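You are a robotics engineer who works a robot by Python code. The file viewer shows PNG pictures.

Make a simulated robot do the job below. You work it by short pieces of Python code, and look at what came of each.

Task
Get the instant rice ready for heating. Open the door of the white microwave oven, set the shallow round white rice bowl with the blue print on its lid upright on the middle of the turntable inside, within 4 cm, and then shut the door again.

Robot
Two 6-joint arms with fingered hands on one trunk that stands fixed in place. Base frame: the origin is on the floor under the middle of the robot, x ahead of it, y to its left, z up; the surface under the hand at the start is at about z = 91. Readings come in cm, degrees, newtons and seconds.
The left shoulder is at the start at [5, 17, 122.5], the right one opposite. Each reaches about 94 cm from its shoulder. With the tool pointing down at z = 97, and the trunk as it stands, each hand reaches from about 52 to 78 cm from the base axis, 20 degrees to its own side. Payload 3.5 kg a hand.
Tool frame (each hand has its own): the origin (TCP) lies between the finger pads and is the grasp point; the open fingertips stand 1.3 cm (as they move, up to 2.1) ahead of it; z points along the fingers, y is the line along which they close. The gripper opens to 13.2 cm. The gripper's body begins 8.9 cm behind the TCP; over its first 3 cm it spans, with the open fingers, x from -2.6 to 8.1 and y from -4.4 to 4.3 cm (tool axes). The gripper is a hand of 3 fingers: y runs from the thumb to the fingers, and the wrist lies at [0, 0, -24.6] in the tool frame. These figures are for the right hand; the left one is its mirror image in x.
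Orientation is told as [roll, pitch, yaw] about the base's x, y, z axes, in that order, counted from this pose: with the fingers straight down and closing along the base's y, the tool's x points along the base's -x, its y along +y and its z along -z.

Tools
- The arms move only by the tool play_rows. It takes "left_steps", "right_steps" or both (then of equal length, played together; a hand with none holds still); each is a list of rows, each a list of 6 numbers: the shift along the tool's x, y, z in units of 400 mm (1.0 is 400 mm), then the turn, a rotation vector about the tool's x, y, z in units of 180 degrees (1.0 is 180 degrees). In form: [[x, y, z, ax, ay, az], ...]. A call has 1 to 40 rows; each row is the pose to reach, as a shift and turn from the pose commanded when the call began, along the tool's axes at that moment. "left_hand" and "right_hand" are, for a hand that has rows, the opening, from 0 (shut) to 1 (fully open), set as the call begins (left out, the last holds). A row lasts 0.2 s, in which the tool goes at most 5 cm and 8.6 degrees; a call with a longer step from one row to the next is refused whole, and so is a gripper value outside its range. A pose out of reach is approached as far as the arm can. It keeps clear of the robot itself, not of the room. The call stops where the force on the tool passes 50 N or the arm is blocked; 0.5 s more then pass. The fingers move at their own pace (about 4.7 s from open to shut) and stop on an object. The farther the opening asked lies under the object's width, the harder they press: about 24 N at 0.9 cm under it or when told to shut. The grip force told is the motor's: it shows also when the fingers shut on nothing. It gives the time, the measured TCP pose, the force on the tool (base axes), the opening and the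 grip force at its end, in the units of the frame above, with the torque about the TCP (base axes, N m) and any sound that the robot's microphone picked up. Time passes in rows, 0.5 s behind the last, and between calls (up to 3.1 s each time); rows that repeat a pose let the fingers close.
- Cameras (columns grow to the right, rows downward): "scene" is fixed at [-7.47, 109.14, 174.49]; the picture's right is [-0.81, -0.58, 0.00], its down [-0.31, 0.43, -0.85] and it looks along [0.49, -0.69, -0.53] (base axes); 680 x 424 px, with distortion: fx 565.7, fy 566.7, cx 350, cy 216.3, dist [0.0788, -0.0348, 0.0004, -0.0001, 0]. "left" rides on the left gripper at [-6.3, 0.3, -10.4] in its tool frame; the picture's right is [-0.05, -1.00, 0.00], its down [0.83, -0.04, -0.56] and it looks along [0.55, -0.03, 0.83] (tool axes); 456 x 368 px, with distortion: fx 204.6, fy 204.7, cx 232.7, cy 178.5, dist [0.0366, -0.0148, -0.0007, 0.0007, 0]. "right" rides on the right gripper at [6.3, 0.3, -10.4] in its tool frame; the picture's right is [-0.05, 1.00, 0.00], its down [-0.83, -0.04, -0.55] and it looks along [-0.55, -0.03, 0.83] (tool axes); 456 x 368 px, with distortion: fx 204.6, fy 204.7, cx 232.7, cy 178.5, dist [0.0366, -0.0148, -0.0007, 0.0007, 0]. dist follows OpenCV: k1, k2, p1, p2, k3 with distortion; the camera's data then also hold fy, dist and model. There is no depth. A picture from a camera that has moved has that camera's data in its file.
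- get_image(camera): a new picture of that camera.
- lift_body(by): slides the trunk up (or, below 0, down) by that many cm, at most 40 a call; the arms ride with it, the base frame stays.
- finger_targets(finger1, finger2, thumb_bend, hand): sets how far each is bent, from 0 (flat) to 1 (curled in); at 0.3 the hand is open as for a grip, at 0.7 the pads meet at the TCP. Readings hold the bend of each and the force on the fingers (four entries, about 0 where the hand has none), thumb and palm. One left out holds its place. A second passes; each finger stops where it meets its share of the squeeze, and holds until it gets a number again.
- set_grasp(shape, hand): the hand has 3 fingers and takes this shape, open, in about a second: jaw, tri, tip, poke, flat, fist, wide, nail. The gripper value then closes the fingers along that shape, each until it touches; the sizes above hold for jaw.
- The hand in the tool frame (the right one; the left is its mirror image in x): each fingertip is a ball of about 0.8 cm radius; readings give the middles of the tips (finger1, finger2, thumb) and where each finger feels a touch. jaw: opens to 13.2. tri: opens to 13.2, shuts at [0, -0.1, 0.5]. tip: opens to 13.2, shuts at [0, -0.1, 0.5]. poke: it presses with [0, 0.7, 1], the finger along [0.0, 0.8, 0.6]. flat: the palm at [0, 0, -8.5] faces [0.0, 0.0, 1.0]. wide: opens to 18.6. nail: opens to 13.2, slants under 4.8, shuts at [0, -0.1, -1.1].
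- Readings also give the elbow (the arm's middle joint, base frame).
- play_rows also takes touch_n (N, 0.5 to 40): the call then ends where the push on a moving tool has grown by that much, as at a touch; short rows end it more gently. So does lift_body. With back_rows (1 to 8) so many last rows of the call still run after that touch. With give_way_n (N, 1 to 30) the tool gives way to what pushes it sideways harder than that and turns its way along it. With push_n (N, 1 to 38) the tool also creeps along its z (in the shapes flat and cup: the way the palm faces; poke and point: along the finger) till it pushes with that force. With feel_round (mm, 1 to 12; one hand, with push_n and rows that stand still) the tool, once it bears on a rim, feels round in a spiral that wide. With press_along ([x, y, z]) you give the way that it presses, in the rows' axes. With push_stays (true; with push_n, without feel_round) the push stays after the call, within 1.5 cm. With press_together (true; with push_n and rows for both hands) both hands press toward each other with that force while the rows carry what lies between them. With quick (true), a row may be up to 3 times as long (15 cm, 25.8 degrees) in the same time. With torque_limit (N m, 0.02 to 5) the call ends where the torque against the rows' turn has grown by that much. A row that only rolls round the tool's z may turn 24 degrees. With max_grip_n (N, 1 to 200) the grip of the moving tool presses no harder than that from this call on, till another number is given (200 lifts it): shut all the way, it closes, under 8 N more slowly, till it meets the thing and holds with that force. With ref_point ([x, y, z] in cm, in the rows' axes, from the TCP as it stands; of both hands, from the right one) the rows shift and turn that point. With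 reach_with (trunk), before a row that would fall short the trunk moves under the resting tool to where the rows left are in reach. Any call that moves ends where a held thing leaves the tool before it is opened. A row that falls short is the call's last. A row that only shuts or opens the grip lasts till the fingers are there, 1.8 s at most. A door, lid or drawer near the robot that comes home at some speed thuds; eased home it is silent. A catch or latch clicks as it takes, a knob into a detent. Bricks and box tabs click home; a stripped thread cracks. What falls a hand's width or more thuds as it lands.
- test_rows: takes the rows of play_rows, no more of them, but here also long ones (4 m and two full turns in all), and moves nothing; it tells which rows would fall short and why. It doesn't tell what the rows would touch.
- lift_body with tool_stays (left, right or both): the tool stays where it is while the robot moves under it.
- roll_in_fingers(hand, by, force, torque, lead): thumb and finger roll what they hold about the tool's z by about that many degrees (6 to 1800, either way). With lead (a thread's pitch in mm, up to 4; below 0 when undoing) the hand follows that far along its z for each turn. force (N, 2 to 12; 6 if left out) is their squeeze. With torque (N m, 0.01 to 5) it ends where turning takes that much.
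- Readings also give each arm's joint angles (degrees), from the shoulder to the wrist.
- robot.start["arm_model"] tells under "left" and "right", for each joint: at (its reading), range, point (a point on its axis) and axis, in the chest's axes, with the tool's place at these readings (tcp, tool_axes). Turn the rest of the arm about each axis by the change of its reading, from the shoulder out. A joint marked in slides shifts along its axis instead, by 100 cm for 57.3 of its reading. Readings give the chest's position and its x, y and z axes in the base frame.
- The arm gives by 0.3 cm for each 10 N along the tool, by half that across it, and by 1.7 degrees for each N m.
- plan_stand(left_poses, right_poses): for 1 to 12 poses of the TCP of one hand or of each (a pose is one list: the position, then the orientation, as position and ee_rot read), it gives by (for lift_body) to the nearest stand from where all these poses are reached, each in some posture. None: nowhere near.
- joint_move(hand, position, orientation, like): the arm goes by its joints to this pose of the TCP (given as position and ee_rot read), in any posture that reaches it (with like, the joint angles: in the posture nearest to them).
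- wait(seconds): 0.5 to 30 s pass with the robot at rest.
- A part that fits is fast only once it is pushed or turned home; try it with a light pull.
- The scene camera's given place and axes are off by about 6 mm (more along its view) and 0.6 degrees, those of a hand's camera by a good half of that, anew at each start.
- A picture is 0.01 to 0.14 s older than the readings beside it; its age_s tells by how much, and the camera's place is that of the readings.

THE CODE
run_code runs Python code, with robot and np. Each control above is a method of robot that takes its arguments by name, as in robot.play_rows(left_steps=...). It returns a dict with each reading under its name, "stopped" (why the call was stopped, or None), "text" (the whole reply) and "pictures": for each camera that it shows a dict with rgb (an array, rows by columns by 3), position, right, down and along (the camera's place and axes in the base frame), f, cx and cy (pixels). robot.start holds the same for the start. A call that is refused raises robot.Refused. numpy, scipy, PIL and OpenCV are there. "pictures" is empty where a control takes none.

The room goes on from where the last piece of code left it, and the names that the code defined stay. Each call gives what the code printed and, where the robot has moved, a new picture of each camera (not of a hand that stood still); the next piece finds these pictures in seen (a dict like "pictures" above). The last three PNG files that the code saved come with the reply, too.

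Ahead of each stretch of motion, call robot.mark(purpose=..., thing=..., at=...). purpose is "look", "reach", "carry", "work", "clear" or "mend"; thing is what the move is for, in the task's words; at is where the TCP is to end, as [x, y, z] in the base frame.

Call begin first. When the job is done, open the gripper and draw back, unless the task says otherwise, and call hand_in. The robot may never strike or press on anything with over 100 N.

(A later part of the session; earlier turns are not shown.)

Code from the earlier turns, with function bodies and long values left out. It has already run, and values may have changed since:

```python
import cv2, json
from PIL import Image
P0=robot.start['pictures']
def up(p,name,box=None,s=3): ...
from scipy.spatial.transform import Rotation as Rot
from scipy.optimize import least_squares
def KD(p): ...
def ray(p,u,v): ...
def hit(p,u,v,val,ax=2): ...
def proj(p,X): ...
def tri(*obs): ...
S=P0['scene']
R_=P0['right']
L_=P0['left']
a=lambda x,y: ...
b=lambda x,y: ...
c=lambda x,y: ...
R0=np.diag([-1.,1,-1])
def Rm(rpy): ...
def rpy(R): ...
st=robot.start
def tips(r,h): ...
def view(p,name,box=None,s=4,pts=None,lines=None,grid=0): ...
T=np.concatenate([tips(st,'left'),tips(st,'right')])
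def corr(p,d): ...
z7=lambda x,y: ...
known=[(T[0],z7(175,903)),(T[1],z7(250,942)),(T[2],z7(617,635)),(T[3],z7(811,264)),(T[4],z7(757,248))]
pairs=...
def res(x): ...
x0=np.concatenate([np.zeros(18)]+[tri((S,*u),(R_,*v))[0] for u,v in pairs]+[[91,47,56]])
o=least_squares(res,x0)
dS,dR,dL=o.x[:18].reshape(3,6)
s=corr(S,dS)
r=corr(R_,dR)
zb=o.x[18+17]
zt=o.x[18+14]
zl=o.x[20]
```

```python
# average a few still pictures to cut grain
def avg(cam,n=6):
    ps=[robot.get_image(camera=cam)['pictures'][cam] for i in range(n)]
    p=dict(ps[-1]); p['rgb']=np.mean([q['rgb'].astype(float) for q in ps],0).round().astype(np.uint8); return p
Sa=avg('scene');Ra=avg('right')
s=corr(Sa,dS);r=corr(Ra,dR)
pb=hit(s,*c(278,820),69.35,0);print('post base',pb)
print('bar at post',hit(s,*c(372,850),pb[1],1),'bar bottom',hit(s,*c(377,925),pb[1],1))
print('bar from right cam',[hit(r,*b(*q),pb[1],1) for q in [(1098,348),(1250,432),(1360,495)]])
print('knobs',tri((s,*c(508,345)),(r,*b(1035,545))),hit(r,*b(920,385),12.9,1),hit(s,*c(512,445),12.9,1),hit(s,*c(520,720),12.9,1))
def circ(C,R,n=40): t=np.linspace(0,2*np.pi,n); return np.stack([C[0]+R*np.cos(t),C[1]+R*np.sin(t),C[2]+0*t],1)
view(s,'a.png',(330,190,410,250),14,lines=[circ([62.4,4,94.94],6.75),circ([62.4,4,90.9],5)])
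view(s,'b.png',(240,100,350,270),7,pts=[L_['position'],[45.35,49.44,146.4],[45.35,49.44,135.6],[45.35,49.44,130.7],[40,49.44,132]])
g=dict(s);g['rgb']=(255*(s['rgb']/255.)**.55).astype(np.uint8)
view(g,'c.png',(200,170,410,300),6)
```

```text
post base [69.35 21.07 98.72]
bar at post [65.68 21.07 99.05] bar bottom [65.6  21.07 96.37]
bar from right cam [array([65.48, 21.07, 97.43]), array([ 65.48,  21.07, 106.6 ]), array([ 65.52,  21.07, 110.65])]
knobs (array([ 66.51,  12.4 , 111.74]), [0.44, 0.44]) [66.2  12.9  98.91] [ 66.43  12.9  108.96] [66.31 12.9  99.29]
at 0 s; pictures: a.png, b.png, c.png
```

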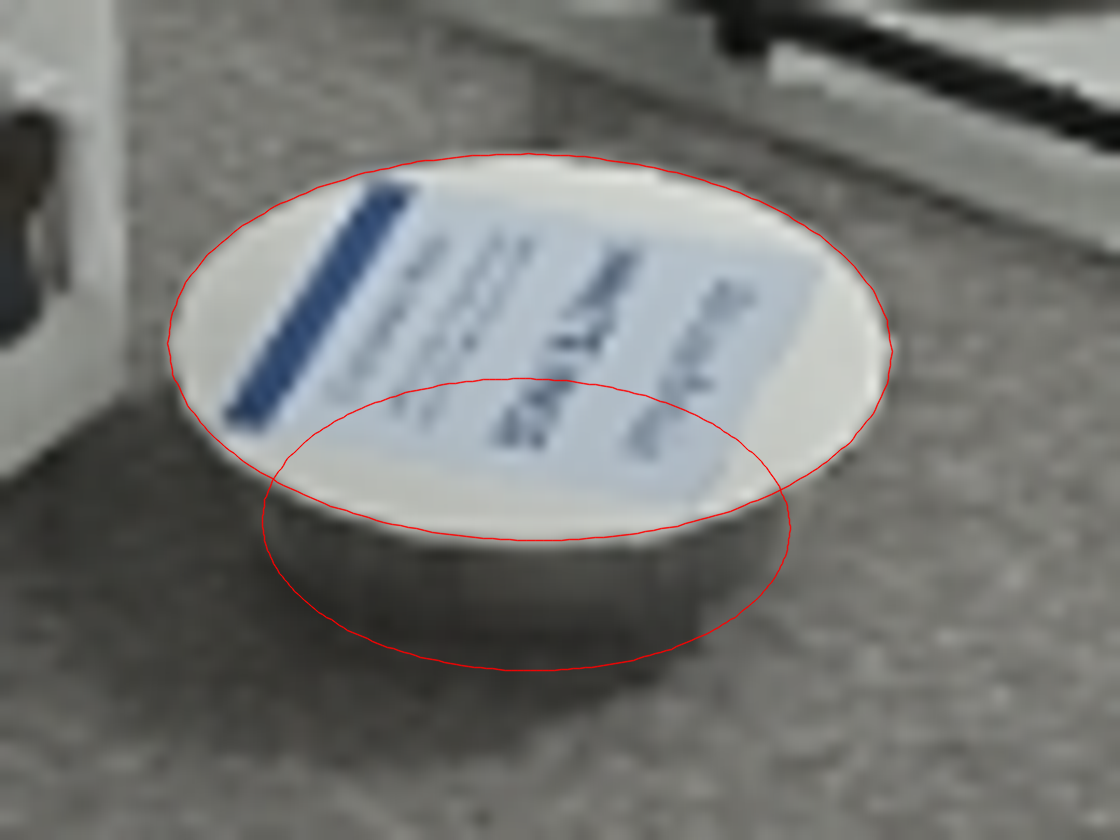

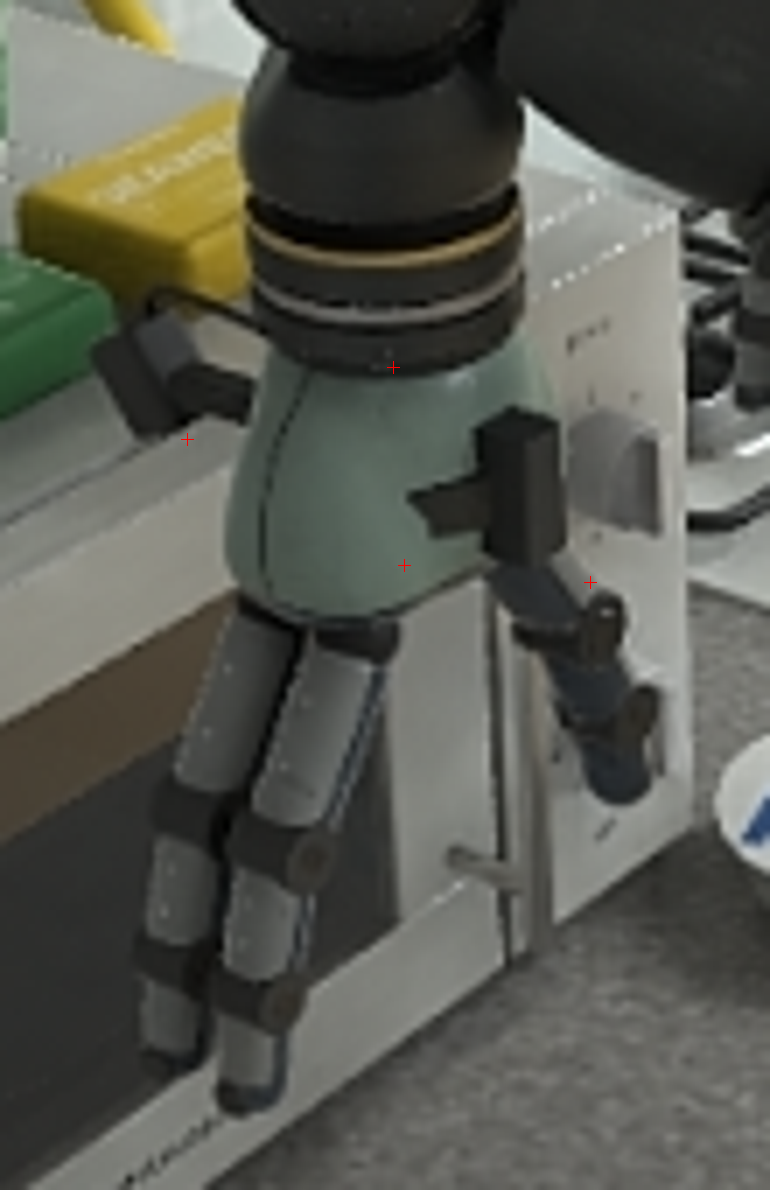

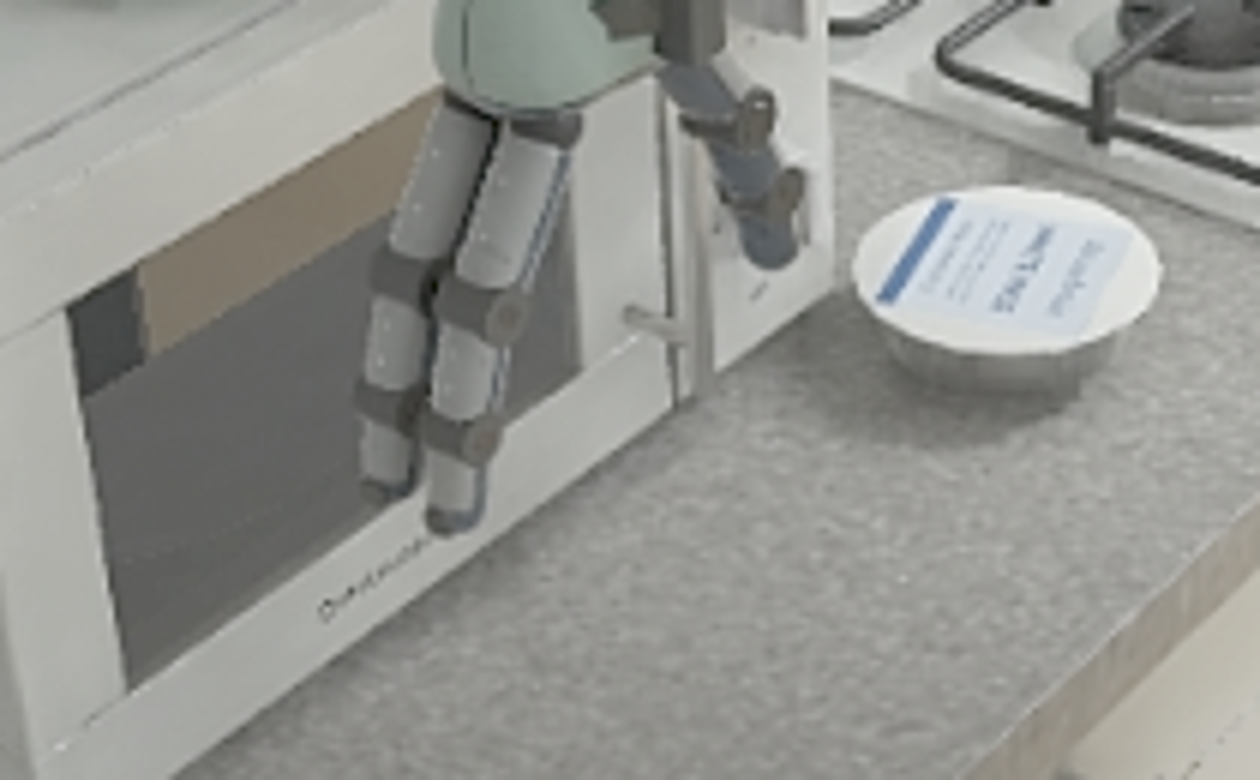

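```python
AM=robot.start['arm_model']; CH=np.array(st['chest position']); CA=np.array(st['chest axes']).T
def fk(h,q,ch=None):
    m=AM[h]; R=np.eye(3); t=np.zeros(3); pts=[]
    for i in range(7):
        ax=np.array(m['axis'][i]); pt=np.array(m['point'][i]); d=q[i]-m['at'][i]
        pts.append(R@pt+t)
        if np.linalg.norm(ax)<.5: continue
        if m['slides'][i]: t=t+R@ax*d*100/57.3
        else:
            Ri=Rot.from_rotvec(ax/np.linalg.norm(ax)*np.radians(d)).as_matrix(); t=t+R@(pt-Ri@pt); R=R@Ri
    ch=CH if ch is None else ch
    return ch+CA@(R@np.array(m['tcp'])+t), CA@R@np.array(m['tool_axes']).T, ch+np.array(pts)@CA.T
def ik(h,p,R,q0):
    idx=[0,1,3,4,5,6]
    def f(x):
        q=np.zeros(7);q[idx]=x; P,Q,_=fk(h,q)
        return np.concatenate([P-p,Rot.from_matrix(Q@R.T).as_rotvec()*30,(x-np.array(q0)[idx])*1e-4])
    o=least_squares(f,np.array(q0,float)[idx],method='lm');q=np.zeros(7);q[idx]=o.x;return q
def bad(h,q):
    rg=np.array(AM[h]['range']); return [i+1 for i in range(7) if q[i]<rg[i,0]-1e-6 or q[i]>rg[i,1]+1e-6]
def RL(psi,phi,roll=0):
    # left hand: pointing at yaw psi, phi below horizontal, camera on top
    return Rm([0,-(90-phi),psi])@Rot.from_euler('z',roll,degrees=True).as_matrix()
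print(RL(0,0))
HB=np.array([65.55,21.07]); HG=np.array([71.5,52.3])
def rz(v,th): t=np.radians(-th); return np.array([v[0]*np.cos(t)-v[1]*np.sin(t),v[0]*np.sin(t)+v[1]*np.cos(t)])
def bar(th): return HG+rz(HB-HG,th)
def dpose(th,psi,phi,z=104,deep=1.0):
    R=RL(psi,phi); return np.array([*bar(th),z])+R[:,2]*deep,R
for phi,z in [(0,104),(15,104),(30,106),(45,107)]:
    q=np.array([10,80,0,2,60,-50,140.]);print('phi',phi)
    for th,psi in [(0,-28),(10,-35),(20,-41),(30,-45),(45,-48),(60,-50),(75,-50),(85,-50)]:
        q=ik('left',*dpose(th,psi,phi,z),q);print(th,psi,q,bad('left',q))
```

```text
[[-0.  0.  1.]
 [ 0.  1.  0.]
 [-1.  0. -0.]]
phi 0
0 -28 [ 20.77  66.5    0.     2.48 109.25 -52.82 -30.03] []
10 -35 [ 27.93  65.55   0.     1.51 101.93 -65.54 -27.05] []
20 -41 [ 35.8   65.21   0.     1.18  95.61 -78.05 -25.38] []
30 -45 [ 43.76  65.35   0.     1.31  90.5  -88.89 -24.66] []
45 -48 [  54.98   66.56    0.      2.54   84.75 -101.91  -23.99] []
60 -50 [  63.52   68.9     0.      5.33   81.08 -111.87  -22.83] []
75 -50 [  68.91   71.32    0.      8.98   79.96 -117.27  -21.12] [6]
85 -50 [  70.75   72.85    0.     11.83   80.04 -119.26  -19.76] [6]
phi 15
0 -28 [ 19.96  73.98   0.     1.58  84.4  -46.13  -7.98] []
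10 -35 [ 26.92  73.24   0.     0.48  82.2  -59.36 -10.86] []
20 -41 [ 34.68  72.91   0.     0.03  79.27 -72.29 -13.52] []
30 -45 [ 42.61  72.95   0.     0.08  76.27 -83.45 -15.95] []
45 -48 [ 53.92  73.77   0.     1.26  72.15 -96.86 -18.89] []
60 -50 [  62.63   75.44    0.      4.09   68.89 -107.15  -20.8 ] []
75 -50 [  68.16   77.17    0.      7.81   67.44 -112.78  -21.22] []
85 -50 [  70.08   78.26    0.     10.73   67.16 -114.93  -20.91] []
phi 30
0 -28 [ 17.7   84.05   0.     1.65  54.97 -49.22  19.87] []
10 -35 [ 24.09  83.71   0.     0.25  58.9  -60.21  10.64] []
20 -41 [ 31.46  83.5    0.    -0.51  60.49 -71.6    3.11] [4]
30 -45 [ 39.27  83.44   0.    -0.74  60.53 -81.79  -2.87] [4]
45 -48 [ 50.76  83.68   0.     0.15  59.13 -94.38  -9.89] []
60 -50 [  59.95   84.31    0.      2.82   57.08 -104.17  -15.29] []
75 -50 [  65.91   85.      0.      6.52   55.71 -109.49  -18.13] []
85 -50 [  68.07   85.44    0.      9.45   55.21 -111.51  -19.04] []
phi 45
0 -28 [ 14.44  91.51   0.     3.07  33.52 -59.81  38.67] []
10 -35 [ 19.91  91.61   0.     1.29  38.85 -67.28  27.51] []
20 -41 [ 26.58  91.69   0.     0.08  42.44 -75.61  17.43] []
30 -45 [ 34.03  91.74   0.    -0.56  44.32 -83.52   9.01] [4]
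45 -48 [ 45.64  91.71   0.    -0.22  45.01 -93.8   -1.37] [4]
60 -50 [  55.5    91.57    0.      2.04   44.15 -102.03  -10.  ] []
75 -50 [  62.16   91.38    0.      5.53   43.07 -106.49  -15.1 ] []
85 -50 [  64.71   91.26    0.      8.39   42.52 -108.14  -17.15] []
at 0 s; pictures: none, as the robot has not moved
```

```python
from scipy.interpolate import CubicSpline, PchipInterpolator
cmd={h:(np.array(st[h+'_position']),Rm(st[h+'_ee_rot'])) for h in('left','right')}
last=st
def par(p,R):
    z=R[:,2]; y=R[:,1]; psi=np.degrees(np.arctan2(-y[0],y[1]))
    f=np.array([np.cos(np.radians(psi)),np.sin(np.radians(psi)),0]); phi=np.degrees(np.arctan2(-z[2],z@f))
    return np.array([*p,psi,phi])
def pose(w): return np.array(w[:3],float),RL(w[3],w[4])
def path(W,v=3.5,wv=6.5,n=None,ramp=3,interp=PchipInterpolator):
    W=np.array(W,float)
    def cost(A,B): return max(np.linalg.norm(A[:3]-B[:3])/v,np.degrees(Rot.from_matrix(RL(*A[3:5]).T@RL(*B[3:5])).magnitude())/wv,1e-5)
    u=np.concatenate([[0],np.cumsum([cost(W[i],W[i+1]) for i in range(len(W)-1)])])
    sp=interp(u,W); uu=np.linspace(0,u[-1],300); D=sp(uu)
    sl=np.concatenate([[0],np.cumsum([cost(D[i],D[i+1]) for i in range(299)])])
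    if n is None: n=int(np.ceil(sl[-1]+ramp-1))
    k=np.arange(n); sp_=np.minimum(1,np.minimum(k+1,n-k)/ramp); ss=np.cumsum(sp_)/sp_.sum()*sl[-1]
    return [pose(w) for w in sp(np.interp(ss,sl,uu))]
def rows(h,ps):
    p0,Q0=cmd[h]; return [[*map(float,Q0.T@(p-p0)/40),*map(float,Rot.from_matrix(Q0.T@Q).as_rotvec()/np.pi)] for p,Q in ps]
def check(h,ps,q=None,every=1):
    q=np.array(last[h+'_joint angles']) if q is None else q
    for i,(p,Q) in enumerate(ps):
        q=ik(h,p,Q,q)
        if i%every==0 or bad(h,q) or i==len(ps)-1: print(i,par(p,Q).round(1),q.round(1),bad(h,q))
    return q
def rep(x,hs=('left',)):
    print('stopped:',x['stopped'],'t',x['clock'])
    for h in hs: print(h,par(np.array(x[h+'_position']),Rm(x[h+'_ee_rot'])),'F',x[h+'_ft_force'],'T',x[h+'_ft_torque'],'w',x[h+'_gripper_width'],'g',x[h+'_grip_force'],x[h+'_finger forces'],x[h+'_fingertips'],x[h+'_joint angles'])
    for l in x['text'].split('\n'):
        if not l.startswith(('left_position','left_ee','left_ft_force:','left_ft_torque:','left_grip','left_shape','left_finger f','left_fingertips','left_joint','left_elbow','right_','clock','chest axes','trunk')): print('  ',l)
def play(left=None,right=None,**kw):
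    global last
    a={}
    if left is not None: a['left_steps']=rows('left',left)
    if right is not None: a['right_steps']=rows('right',right)
    x=robot.play_rows(**a,**kw); last=x
    for h,ps in(('left',left),('right',right)):
        if ps is None: continue
        if x['stopped'] or 'give_way_n' in kw or 'push_n' in kw: cmd[h]=(np.array(x[h+'_position']),Rm(x[h+'_ee_rot']))
        else: cmd[h]=ps[-1]
    rep(x,[h for h,ps in(('left',left),('right',right)) if ps is not None]); return x
cur=lambda h='left':par(*cmd[h])
pre=par(*dpose(0,-28,15,103.8,-7.5));print(pre)
ps=path([cur(),[53,41,112,-17,50],pre])
check('left',ps);print(robot.test_rows(left_steps=rows('left',ps))['text'])
```

```text
[ 59.15  24.47 105.74 -28.    15.  ]
0 [ 45.7  49.3 121.3  -0.8  88. ] [  38.9  114.6    0.     8.3    1.4 -113.    50.8] []
1 [ 46.5  48.9 120.3  -2.6  84.3] [  39.2  113.8    0.     7.6    4.1 -109.5   49.6] []
2 [ 47.6  48.1 118.7  -5.3  78.6] [  39.7  112.5    0.     6.4    8.3 -104.3   47.6] []
3 [ 48.7  47.  117.3  -7.8  72.9] [ 40.2 111.    0.    5.3  12.8 -99.1  45.3] []
4 [ 49.8  45.7 115.8 -10.3  67.2] [ 40.5 109.    0.    4.2  17.6 -93.9  42.7] []
5 [ 50.9  44.2 114.5 -12.7  61.4] [ 40.8 106.7   0.    3.1  22.6 -88.8  39.7] []
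6 [ 52.   42.6 113.2 -14.9  55.5] [ 40.9 103.9   0.    2.2  28.1 -83.7  36.1] []
7 [ 53.1  40.9 111.9 -17.1  49.7] [ 40.9 100.7   0.    1.3  34.  -78.8  31.8] []
8 [ 54.1  38.9 110.7 -19.2  43.8] [ 40.5  97.1   0.    0.5  40.4 -74.   27. ] []
9 [ 55.2  36.5 109.6 -21.2  37.9] [ 39.5  93.1   0.   -0.2  47.3 -69.3  21.5] [4]
10 [ 56.2  33.7 108.5 -23.1  31.9] [ 37.7  88.7   0.   -0.8  55.  -64.8  15.2] [4]
11 [ 57.3  30.7 107.5 -24.9  26. ] [ 35.4  84.    0.   -1.3  63.5 -60.8   8. ] [4]
12 [ 58.2  27.6 106.6 -26.5  20.4] [ 32.5  79.3   0.   -1.5  72.5 -57.4   0.2] [4]
13 [ 58.8  25.5 106.  -27.5  16.8] [ 30.3  76.3   0.   -1.5  78.8 -55.7  -5.4] [4]
14 [ 59.2  24.5 105.7 -28.   15. ] [ 29.2  74.8   0.   -1.5  82.1 -55.1  -8.3] [4]
left hand would fall short: row 10, 11, 12, 13, 14, 15 (row 10: joint 3 at its end (1 is at the shoulder); short by 1.1 cm and 2.0 degrees; the last pose is in reach with the trunk moved by -30.0 cm; with reach_with the robot looks for a place from which the rows are in reach)
left fingertips at the last pose, as now bent (base frame): [[63.3, 30.4, 106.8], [62.7, 30.7, 104.5], [55.9, 17.5, 105.7]]
at 0 s; pictures: scene
```

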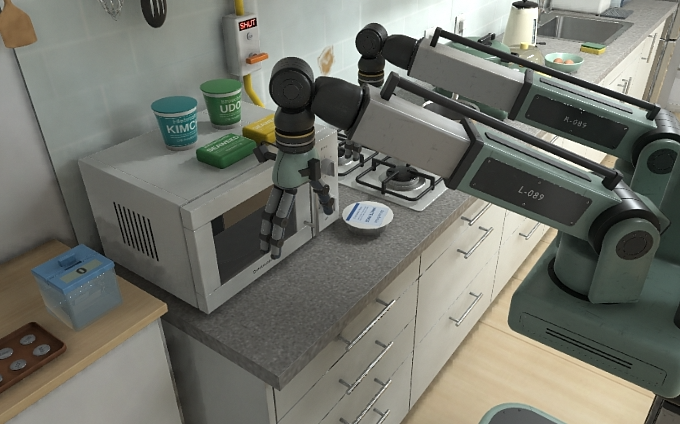

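```python
ZH=102.8
pre=par(*dpose(0,-33,5,ZH,-6));print(pre)
ps=path([cur(),[55.5,39,107.5,-24,40],pre])
q=check('left',ps);print(robot.test_rows(left_steps=rows('left',ps))['text'])
q=check('left',path([pre,par(*dpose(0,-26,5,ZH,-2.5)),par(*dpose(0,-20,5,ZH,0.8))],v=1.5),q)
PSI=PchipInterpolator([0,10,20,30,45,60,80,90],[-20,-27,-34,-39,-43,-44,-44,-44])
PHI=PchipInterpolator([0,30,80,90],[5,5,10,10])
q=check('left',[dpose(t,PSI(t),PHI(t),ZH,.8) for t in range(0,90,5)],q)
```

```text
[ 60.54  24.33 103.32 -33.     5.  ]
0 [ 45.8  49.3 121.1  -1.   88.2] [  38.8  114.4    0.     8.3    1.3 -113.    50.7] []
1 [ 46.6  49.  119.8  -3.1  84.7] [  39.1  113.3    0.     7.6    3.8 -109.3   49.1] []
2 [ 47.8  48.3 117.9  -6.2  79.4] [  39.5  111.5    0.     6.6    7.8 -104.    46.6] []
3 [ 49.   47.4 116.   -9.2  74.1] [ 40.  109.5   0.    5.6  12.1 -98.7  43.8] []
4 [ 50.1  46.3 114.3 -12.   68.7] [ 40.5 107.2   0.    4.7  16.8 -93.6  40.6] []
5 [ 51.3  45.1 112.7 -14.7  63.2] [ 40.9 104.5   0.    3.8  21.9 -88.7  36.9] []
6 [ 52.3  43.8 111.2 -17.2  57.6] [ 41.3 101.6   0.    3.   27.4 -84.1  32.9] []
7 [ 53.4  42.3 109.9 -19.6  52. ] [ 41.6  98.5   0.    2.4  33.3 -79.7  28.3] []
8 [ 54.4  40.8 108.6 -21.8  46.3] [ 41.7  95.    0.    1.9  39.6 -75.9  23.2] []
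9 [ 55.4  39.1 107.6 -23.8  40.5] [ 41.6  91.4   0.    1.5  46.5 -72.6  17.6] []
10 [ 56.4  37.3 106.6 -25.7  34.7] [ 41.2  87.6   0.    1.2  53.7 -69.8  11.6] []
11 [ 57.3  35.2 105.8 -27.5  28.8] [ 40.2  83.7   0.    1.   61.4 -67.4   5.3] []
12 [ 58.2  32.8 105.  -29.1  22.9] [ 38.6  79.5   0.    0.8  69.4 -65.6  -1.4] []
13 [ 59.   30.1 104.3 -30.5  17. ] [ 36.5  75.4   0.    0.8  77.9 -64.2  -8.4] []
14 [ 59.8  27.3 103.7 -31.9  11. ] [ 33.8  71.2   0.    0.9  86.8 -63.6 -15.6] []
15 [ 60.3  25.3 103.4 -32.6   7. ] [ 31.6  68.6   0.    1.1  92.8 -63.5 -20.5] []
16 [ 60.5  24.3 103.3 -33.    5. ] [ 30.5  67.3   0.    1.2  95.8 -63.6 -22.9] []
every row is in reach
left fingertips at the last pose, as now bent (base frame): [[65.0, 30.0, 104.5], [64.8, 30.1, 102.1], [56.7, 17.6, 103.4]]
0 [ 60.9  24.  103.3 -32.1   5. ] [ 29.6  67.1   0.    1.1  96.7 -62.  -23.3] []
1 [ 61.5  23.4 103.2 -30.3   5. ] [ 27.8  66.8   0.    0.9  98.5 -58.8 -24.1] []
2 [ 62.6  22.6 103.1 -27.6   5. ] [ 25.1  66.5   0.    0.7 101.5 -54.  -25.5] []
3 [ 63.8  21.9 103.  -24.9   5. ] [ 22.5  66.3   0.    0.7 104.6 -49.3 -27.2] []
4 [ 65.   21.3 102.8 -22.4   5. ] [ 19.9  66.3   0.    0.8 107.9 -44.8 -29. ] []
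5 [ 65.9  20.9 102.8 -20.8   5. ] [ 18.3  66.3   0.    1.  110.2 -42.  -30.4] []
6 [ 66.3  20.8 102.7 -20.    5. ] [ 17.5  66.3   0.    1.  111.3 -40.7 -31.1] []
0 [ 66.3  20.8 102.7 -20.    5. ] [ 17.5  66.3   0.    1.  111.3 -40.7 -31.1] []
1 [ 63.6  21.4 102.7 -23.5   5. ] [ 21.3  65.6   0.    0.3 106.9 -47.2 -29. ] []
2 [ 60.9  22.2 102.7 -27.    5. ] [ 25.5  65.    0.   -0.2 102.6 -54.1 -27.4] [4]
3 [ 58.4  23.3 102.7 -30.6   5. ] [ 30.   64.7   0.   -0.4  98.4 -61.4 -26.1] [4]
4 [ 55.9  24.5 102.7 -34.    5. ] [ 34.7  64.7   0.   -0.5  94.7 -68.6 -25.3] [4]
5 [ 53.5  26.  102.7 -36.8   5. ] [ 39.2  64.8   0.   -0.4  91.4 -75.2 -24.8] [4]
6 [ 51.4  27.7 102.7 -39.    5. ] [ 43.7  65.    0.   -0.2  88.5 -81.3 -24.5] [4]
7 [ 49.3  29.6 102.7 -40.7   5.1] [ 47.9  65.5   0.    0.1  85.9 -86.6 -24.3] []
8 [ 47.5  31.7 102.7 -42.1   5.5] [ 51.9  66.2   0.    0.6  83.3 -91.4 -24.1] []
9 [ 45.8  33.9 102.7 -43.    6.1] [ 55.6  67.1   0.    1.2  81.  -95.5 -23.8] []
10 [ 44.3  36.2 102.7 -43.5   6.8] [ 59.   68.1   0.    1.9  78.9 -98.9 -23.5] []
11 [ 43.1  38.7 102.7 -43.9   7.5] [  62.    69.2    0.     2.7   77.1 -101.9  -23.2] []
12 [ 42.   41.3 102.7 -44.    8.2] [  64.6   70.4    0.     3.6   75.6 -104.4  -22.8] []
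13 [ 41.2  43.9 102.7 -44.    8.9] [  66.7   71.5    0.     4.7   74.4 -106.4  -22.5] []
14 [ 40.7  46.7 102.7 -44.    9.5] [  68.5   72.5    0.     5.9   73.4 -108.1  -22.1] []
15 [ 40.4  49.4 102.7 -44.    9.9] [  69.9   73.4    0.     7.2   72.8 -109.5  -21.7] []
16 [ 40.3  52.2 102.7 -44.   10. ] [  71.    74.2    0.     8.6   72.6 -110.7  -21.2] []
17 [ 40.4  55.  102.7 -44.   10. ] [  71.7   74.9    0.    10.1   72.5 -111.6  -20.7] []
at 0 s; pictures: scene
```

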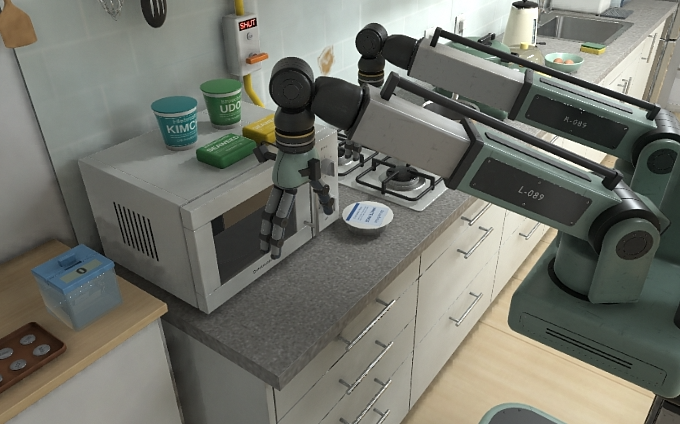

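```python
robot.mark(purpose='reach',thing='microwave door handle',at=[66.3,20.8,102.8])
x=play(left=ps,left_hand=0.3)
```

```text
stopped: None t 4.6
left [ 60.1   24.15 103.27 -32.7    5.4 ] F [0.1, -0.1, -0.2] T [0.0, 0.01, -0.01] w 3.95 g 0.1 [0.0, 0.0, 0.0, 0.0, 0.0, 0.0] [[-1.2, 2.67, 0.5], [1.3, 2.75, 0.5], [-0.03, -2.78, 0.45]] [30.5, 67.3, 0.0, 0.9, 95.5, -63.4, -22.7]
   left_bend: [0.58, 0.58, 0.58]
   left joints allow a turn about the tool's z of: [150.0, -190.0]
   chest position: [-0.03, 0.15, 122.4]
at 5 s; pictures: scene, left
```

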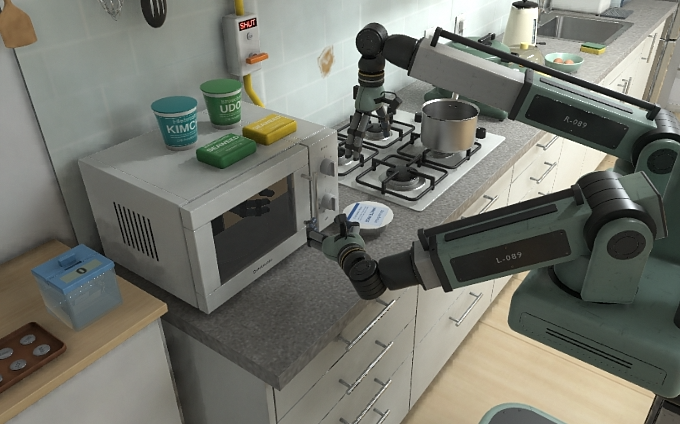

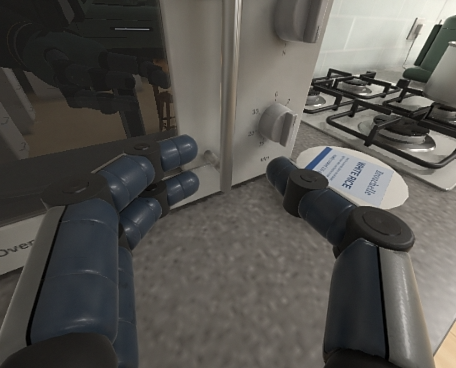

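```python
P1=dict(seen); l1=corr(seen['left'],dL); s1=corr(seen['scene'],dS)
g=robot.get_image(camera='right'); r1=corr(g['pictures']['right'],dR); print(g.get('left_position'),g.get('left_ee_rot'), seen['left']['position'])
def door_lines(th):
    f=lambda x,y,z:[*(HG+rz(np.array([x,y])-HG,th)),z]
    L=[[f(*HB,96.4),f(*HB,114.2)],[f(*HB,98.9),f(69.35,HB[1],98.9)]]
    for x_ in(69.35,72.35): L.append([f(x_,18.5,92.75),f(x_,52.8,92.75),f(x_,52.8,117.85),f(x_,18.5,117.85),f(x_,18.5,92.75)])
    return L
BW=[circ([62.4,4,94.94],6.75),circ([62.4,4,90.9],5)]
view(l1,'a.png',None,3,pts=tips(last,'left'),lines=door_lines(0)[:3]+BW)
view(s1,'b.png',(260,110,420,300),6,pts=np.concatenate([tips(last,'left'),tips(last,'right')]),lines=door_lines(0)[:2])
view(r1,'c.png',None,3,pts=tips(last,'left'),lines=door_lines(0)[:3])
```

```text
None None [ 52.12  29.68 110.6 ]
at 5 s; pictures: a.png, b.png, c.png
```

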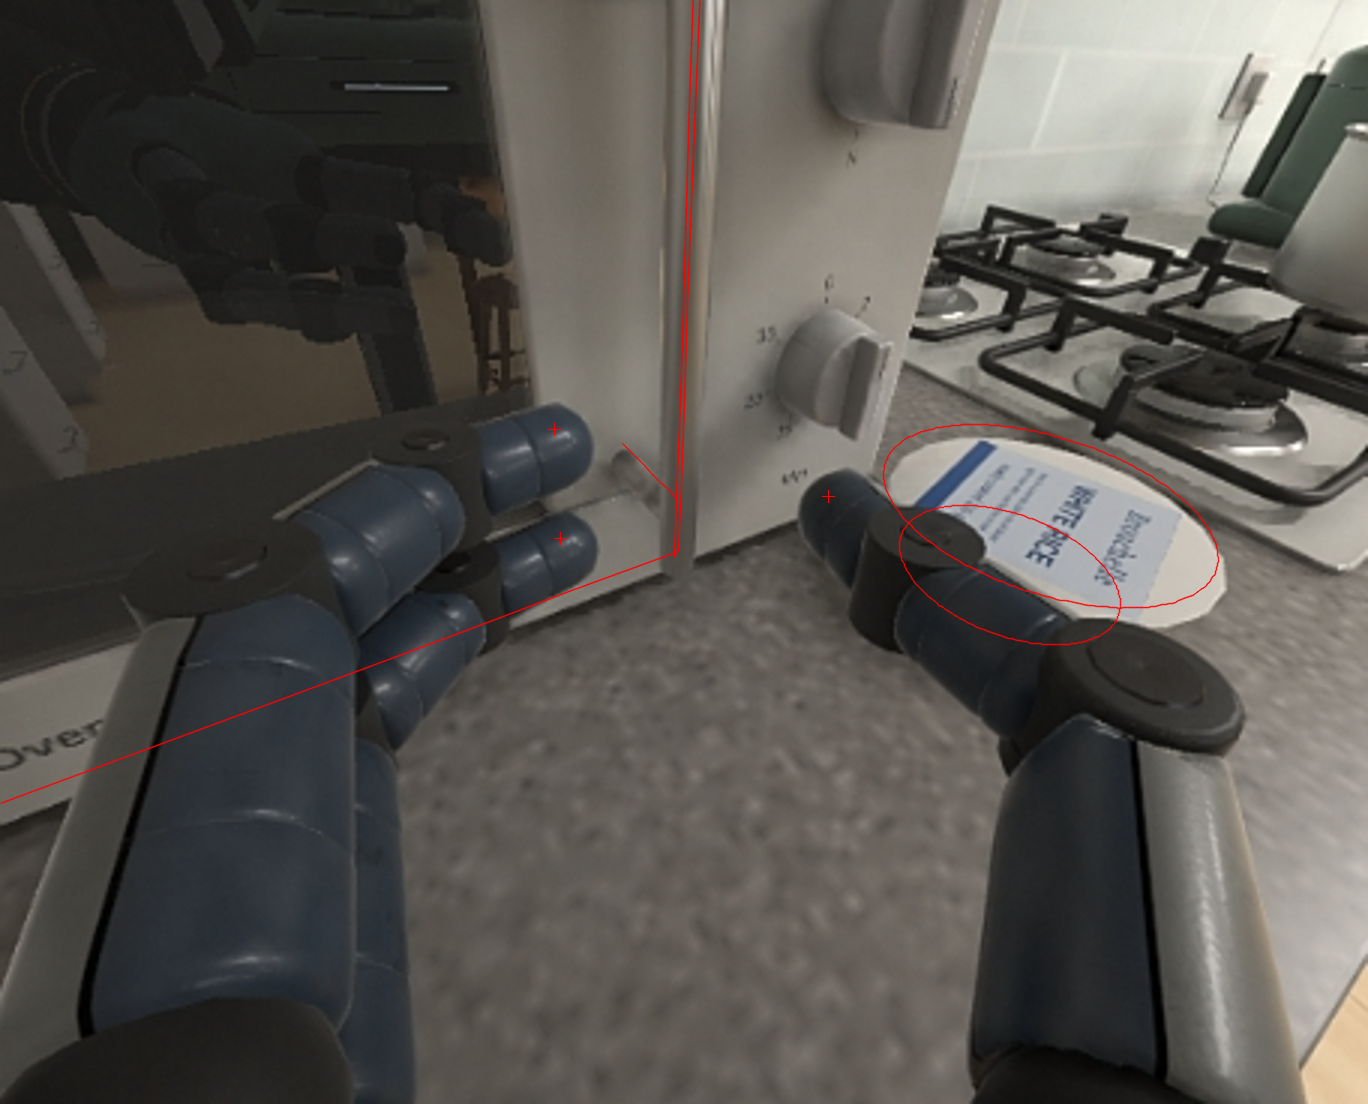

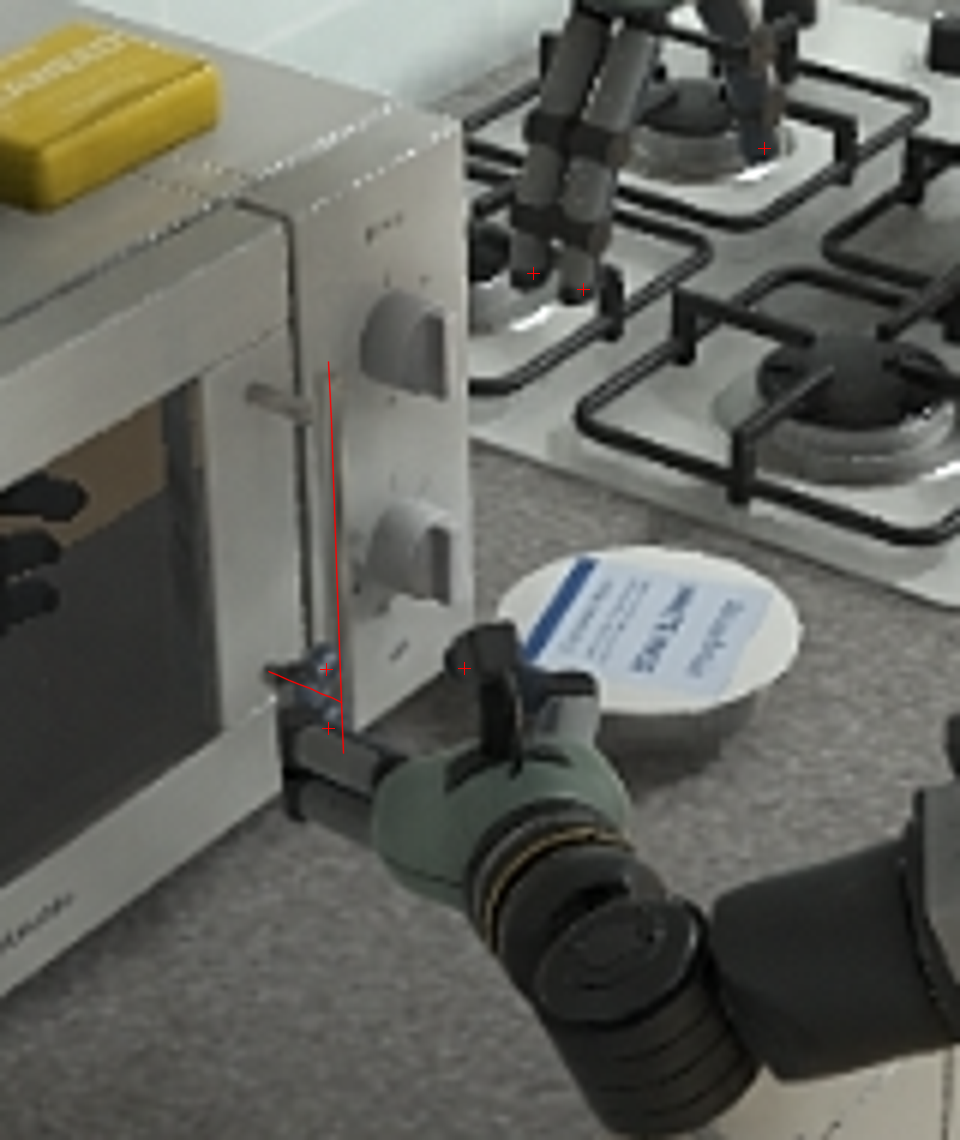

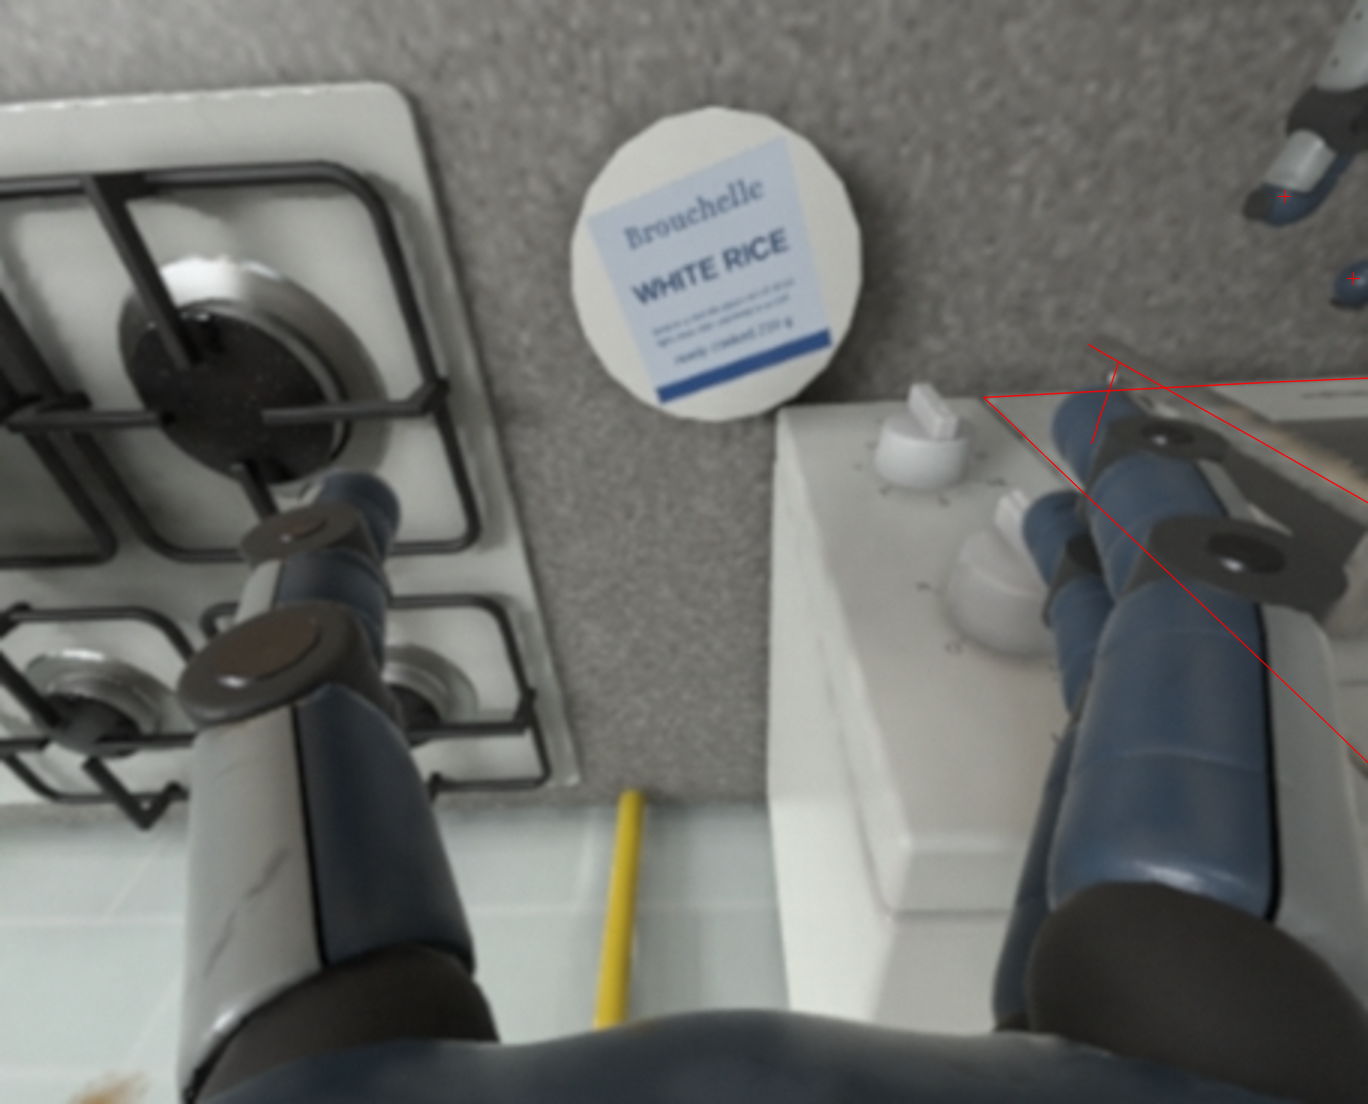

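```python
HB=np.array([65.55,21.05]); DEEP=1.35
ps=path([cur(),par(*dpose(0,-25,5,ZH,-2.3)),par(*dpose(0,-17,5,ZH,DEEP))],v=1.3,wv=3)
check('left',ps,every=3)
x=play(left=ps,left_hand=0.24,touch_n=6)
```

```text
0 [ 60.8  24.  103.3 -32.2   5. ] [ 29.7  67.1   0.    1.1  96.6 -62.2 -23.3] []
3 [ 63.4  22.  103.  -25.1   5. ] [ 23.   66.3   0.    0.6 104.2 -49.9 -27.1] []
6 [ 66.4  20.8 102.7 -17.9   5. ] [ 16.4  66.1   0.    0.8 114.3 -38.  -33.3] []
7 [ 66.8  20.7 102.7 -17.    5. ] [ 15.6  66.1   0.    0.9 115.8 -36.6 -34.3] []
stopped: None t 8.3
left [ 66.7   20.37 102.73 -17.18   4.99] F [0.0, -0.2, 0.0] T [0.01, -0.01, 0.0] w 3.19 g 0.1 [0.0, 0.1, 0.0, 0.1, 0.0, 0.0] [[-1.23, 2.28, 0.49], [1.22, 2.26, 0.51], [0.01, -2.53, 0.39]] [15.4, 66.1, 0.0, 0.8, 115.9, -36.5, -34.0]
   left_bend: [0.61, 0.61, 0.6]
   left joints allow a turn about the tool's z of: [140.0, -200.0]
   chest position: [-0.03, 0.14, 122.4]
at 8 s; pictures: scene, left
```

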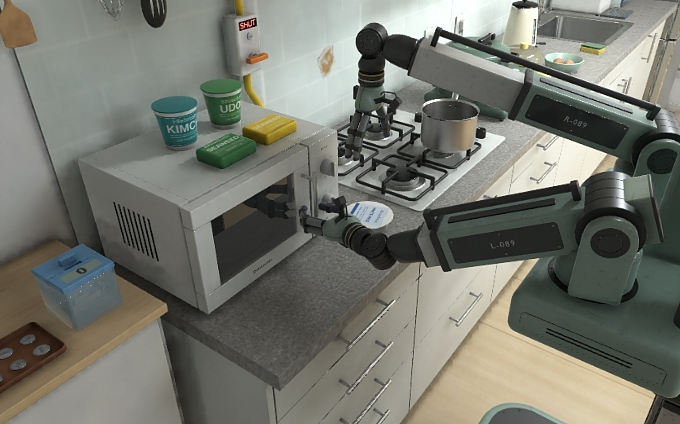

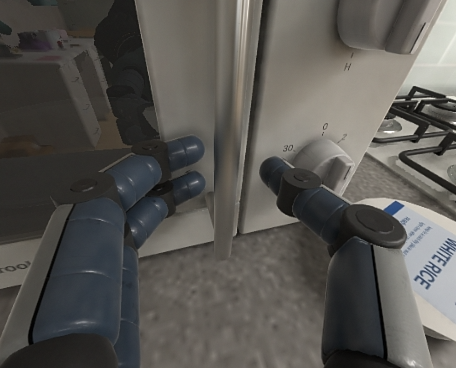

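```python
P2=dict(seen); l2=corr(seen['left'],dL)
view(l2,'a.png',None,3,pts=tips(last,'left'),lines=door_lines(0)[:3]+BW)
def tool_from_cam(p):
    Mc=np.stack([p['right'],p['down'],p['along']],1); M0=np.stack([L_['right'],L_['down'],L_['along']],1)
    Q0=Rm(st['left_ee_rot']); Q=Mc@np.linalg.inv(M0)@Q0; U,_,Vt=np.linalg.svd(Q);Q=U@Vt
    return p['position']-Q@(Q0.T@(L_['position']-np.array(st['left_position']))),Q
print(par(*tool_from_cam(P1['left'])),par(*tool_from_cam(P2['left'])),cur())
X,e=tri((l1,*b(677,574)),(l2,223,257),(r,*b(1098,348)));print(X,e)
p,Q=tool_from_cam(P2['left']);print(Q.T@(np.array([X[0],X[1],ZH])-p))
```

```text
[ 60.08  24.27 103.43 -32.71   5.21] [ 66.72  20.55 102.58 -16.85   4.94] [ 66.84  20.66 102.68 -17.     5.  ]
[65.2  21.35 96.3 ] [0.27, 0.41, 0.67]
[-0.08  0.32 -1.7 ]
at 8 s; pictures: a.png
```

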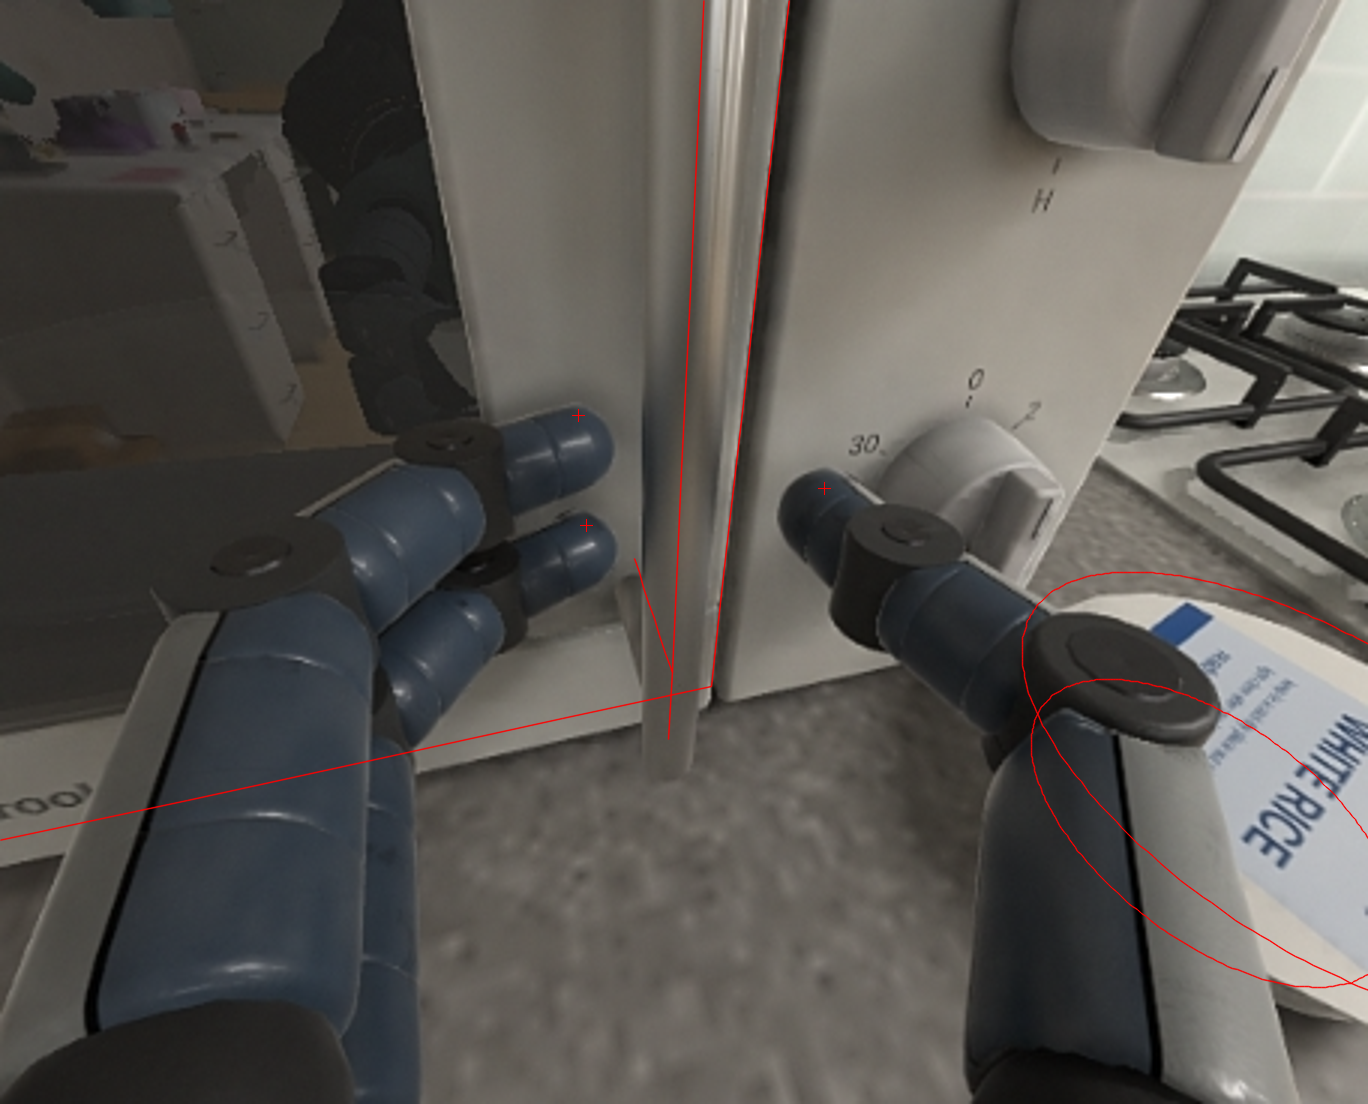

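```python
x=play(left=[cmd['left']],left_hand=0.0)
```

```text
stopped: None t 10.1
left [ 66.72  20.32 102.7  -17.18   4.99] F [1.0, -0.7, -0.6] T [-0.01, 0.01, 0.0] w 0.01 g 24.6 [0.0, 0.0, 0.0, 0.0, 0.1, 0.0] [[-1.17, 0.31, 0.47], [1.19, 0.46, 0.44], [0.06, -0.22, 0.2]] [15.4, 66.1, 0.0, 0.8, 116.0, -36.5, -34.1]
   left_mean force: [0.01, -0.15, 0.12]
   left_bend: [0.72, 0.72, 0.7]
   left joints allow a turn about the tool's z of: [140.0, -200.0]
   chest position: [-0.02, 0.14, 122.4]
at 10 s; pictures: scene, left
```

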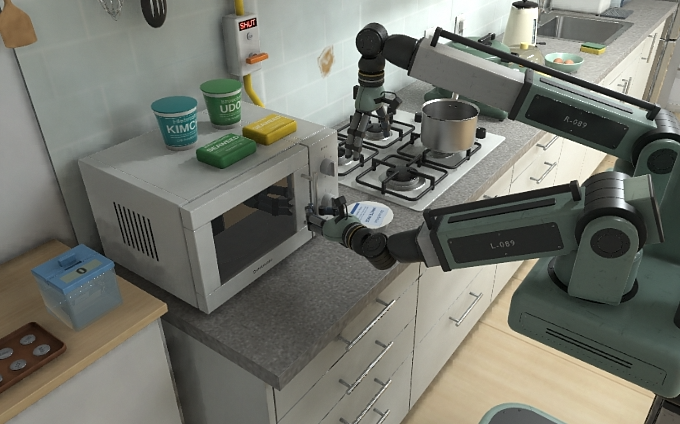

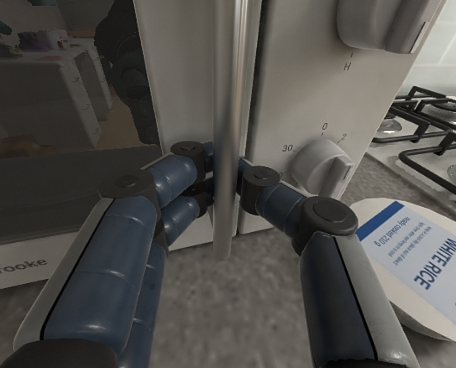

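```python
HG=np.array([71.3,52.2])
PSI=PchipInterpolator([0,5,10,20,30,45,60,80,90],[-17,-24.5,-30.5,-38,-42,-45,-46,-46,-46])
PHI=PchipInterpolator([0,30,80,90],[5,5,10,10])
dp=lambda t,deep=DEEP:dpose(t,float(PSI(t)),float(PHI(t)),ZH,deep)
ths=[.5,1.2,2,3,4.2,5.7,7.5,10,13,16,19,22,25,28,31,33.5,35]
ps=[dp(t) for t in ths]
q=check('left',ps,every=2);print(robot.test_rows(left_steps=rows('left',ps+[dp(t) for t in range(40,90,5)]))['text'])
```

```text
0 [ 66.6  20.7 102.7 -17.8   5. ] [ 16.2  66.1   0.    0.9 114.6 -37.8 -33.4] []
2 [ 65.7  20.8 102.7 -20.2   5. ] [ 17.9  66.    0.    0.8 111.3 -41.2 -31.3] []
4 [ 64.5  21.  102.7 -23.4   5. ] [ 20.3  65.9   0.    0.7 107.3 -46.1 -29. ] []
6 [ 62.7  21.4 102.7 -27.7   5. ] [ 23.6  65.8   0.    0.6 102.7 -52.9 -26.7] []
8 [ 59.8  22.4 102.7 -33.2   5. ] [ 28.6  65.7   0.    0.5  97.4 -62.3 -24.9] []
10 [ 56.8  23.8 102.7 -37.5   5. ] [ 33.8  65.6   0.    0.4  93.2 -70.9 -24.1] []
12 [ 53.9  25.5 102.7 -40.3   5. ] [ 38.7  65.6   0.    0.4  89.9 -78.  -24. ] []
14 [ 51.3  27.6 102.7 -42.3   5. ] [ 43.7  65.7   0.    0.5  87.1 -84.3 -24. ] []
16 [ 49.7  29.1 102.7 -43.3   5.1] [ 46.9  65.9   0.    0.6  85.2 -88.1 -24. ] []
every row is in reach
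left fingertips at the last pose, as now bent (base frame): [[41.4, 53.9, 103.7], [41.1, 54.2, 101.4], [40.7, 53.8, 102.6]]
at 10 s; pictures: scene
```

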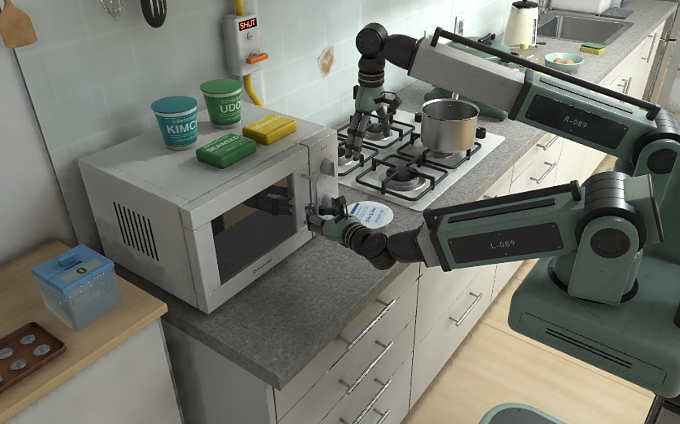

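```python
robot.mark(purpose='work',thing='microwave door',at=[float(v) for v in dp(85)[0].round(1)])
ths=[.5,1.2,2,3,4.2,5.7,7.5,10,13,16,19,22,25,28,30]
x=play(left=[dp(t) for t in ths])
```

```text
stopped: None t 13.8
left [ 51.32  26.64 102.84 -42.2    4.9 ] F [-7.7, -11.5, -1.2] T [-0.02, -0.02, 0.18] w 0.01 g 24.3 [0.0, 0.0, 0.0, 0.0, 25.3, 0.0] [[-1.19, 0.03, 0.08], [1.24, 0.05, 0.2], [0.0, -0.37, 0.13]] [42.9, 65.5, 0.0, 0.1, 87.6, -83.4, -24.2]
   left_bend: [0.74, 0.74, 0.73]
   left_touch: [-, -, [0.06, -0.5, -0.46]]
   left joints allow a turn about the tool's z of: [140.0, -190.0]
   chest position: [-0.12, 0.0, 122.42]
at 14 s; pictures: scene, left
```

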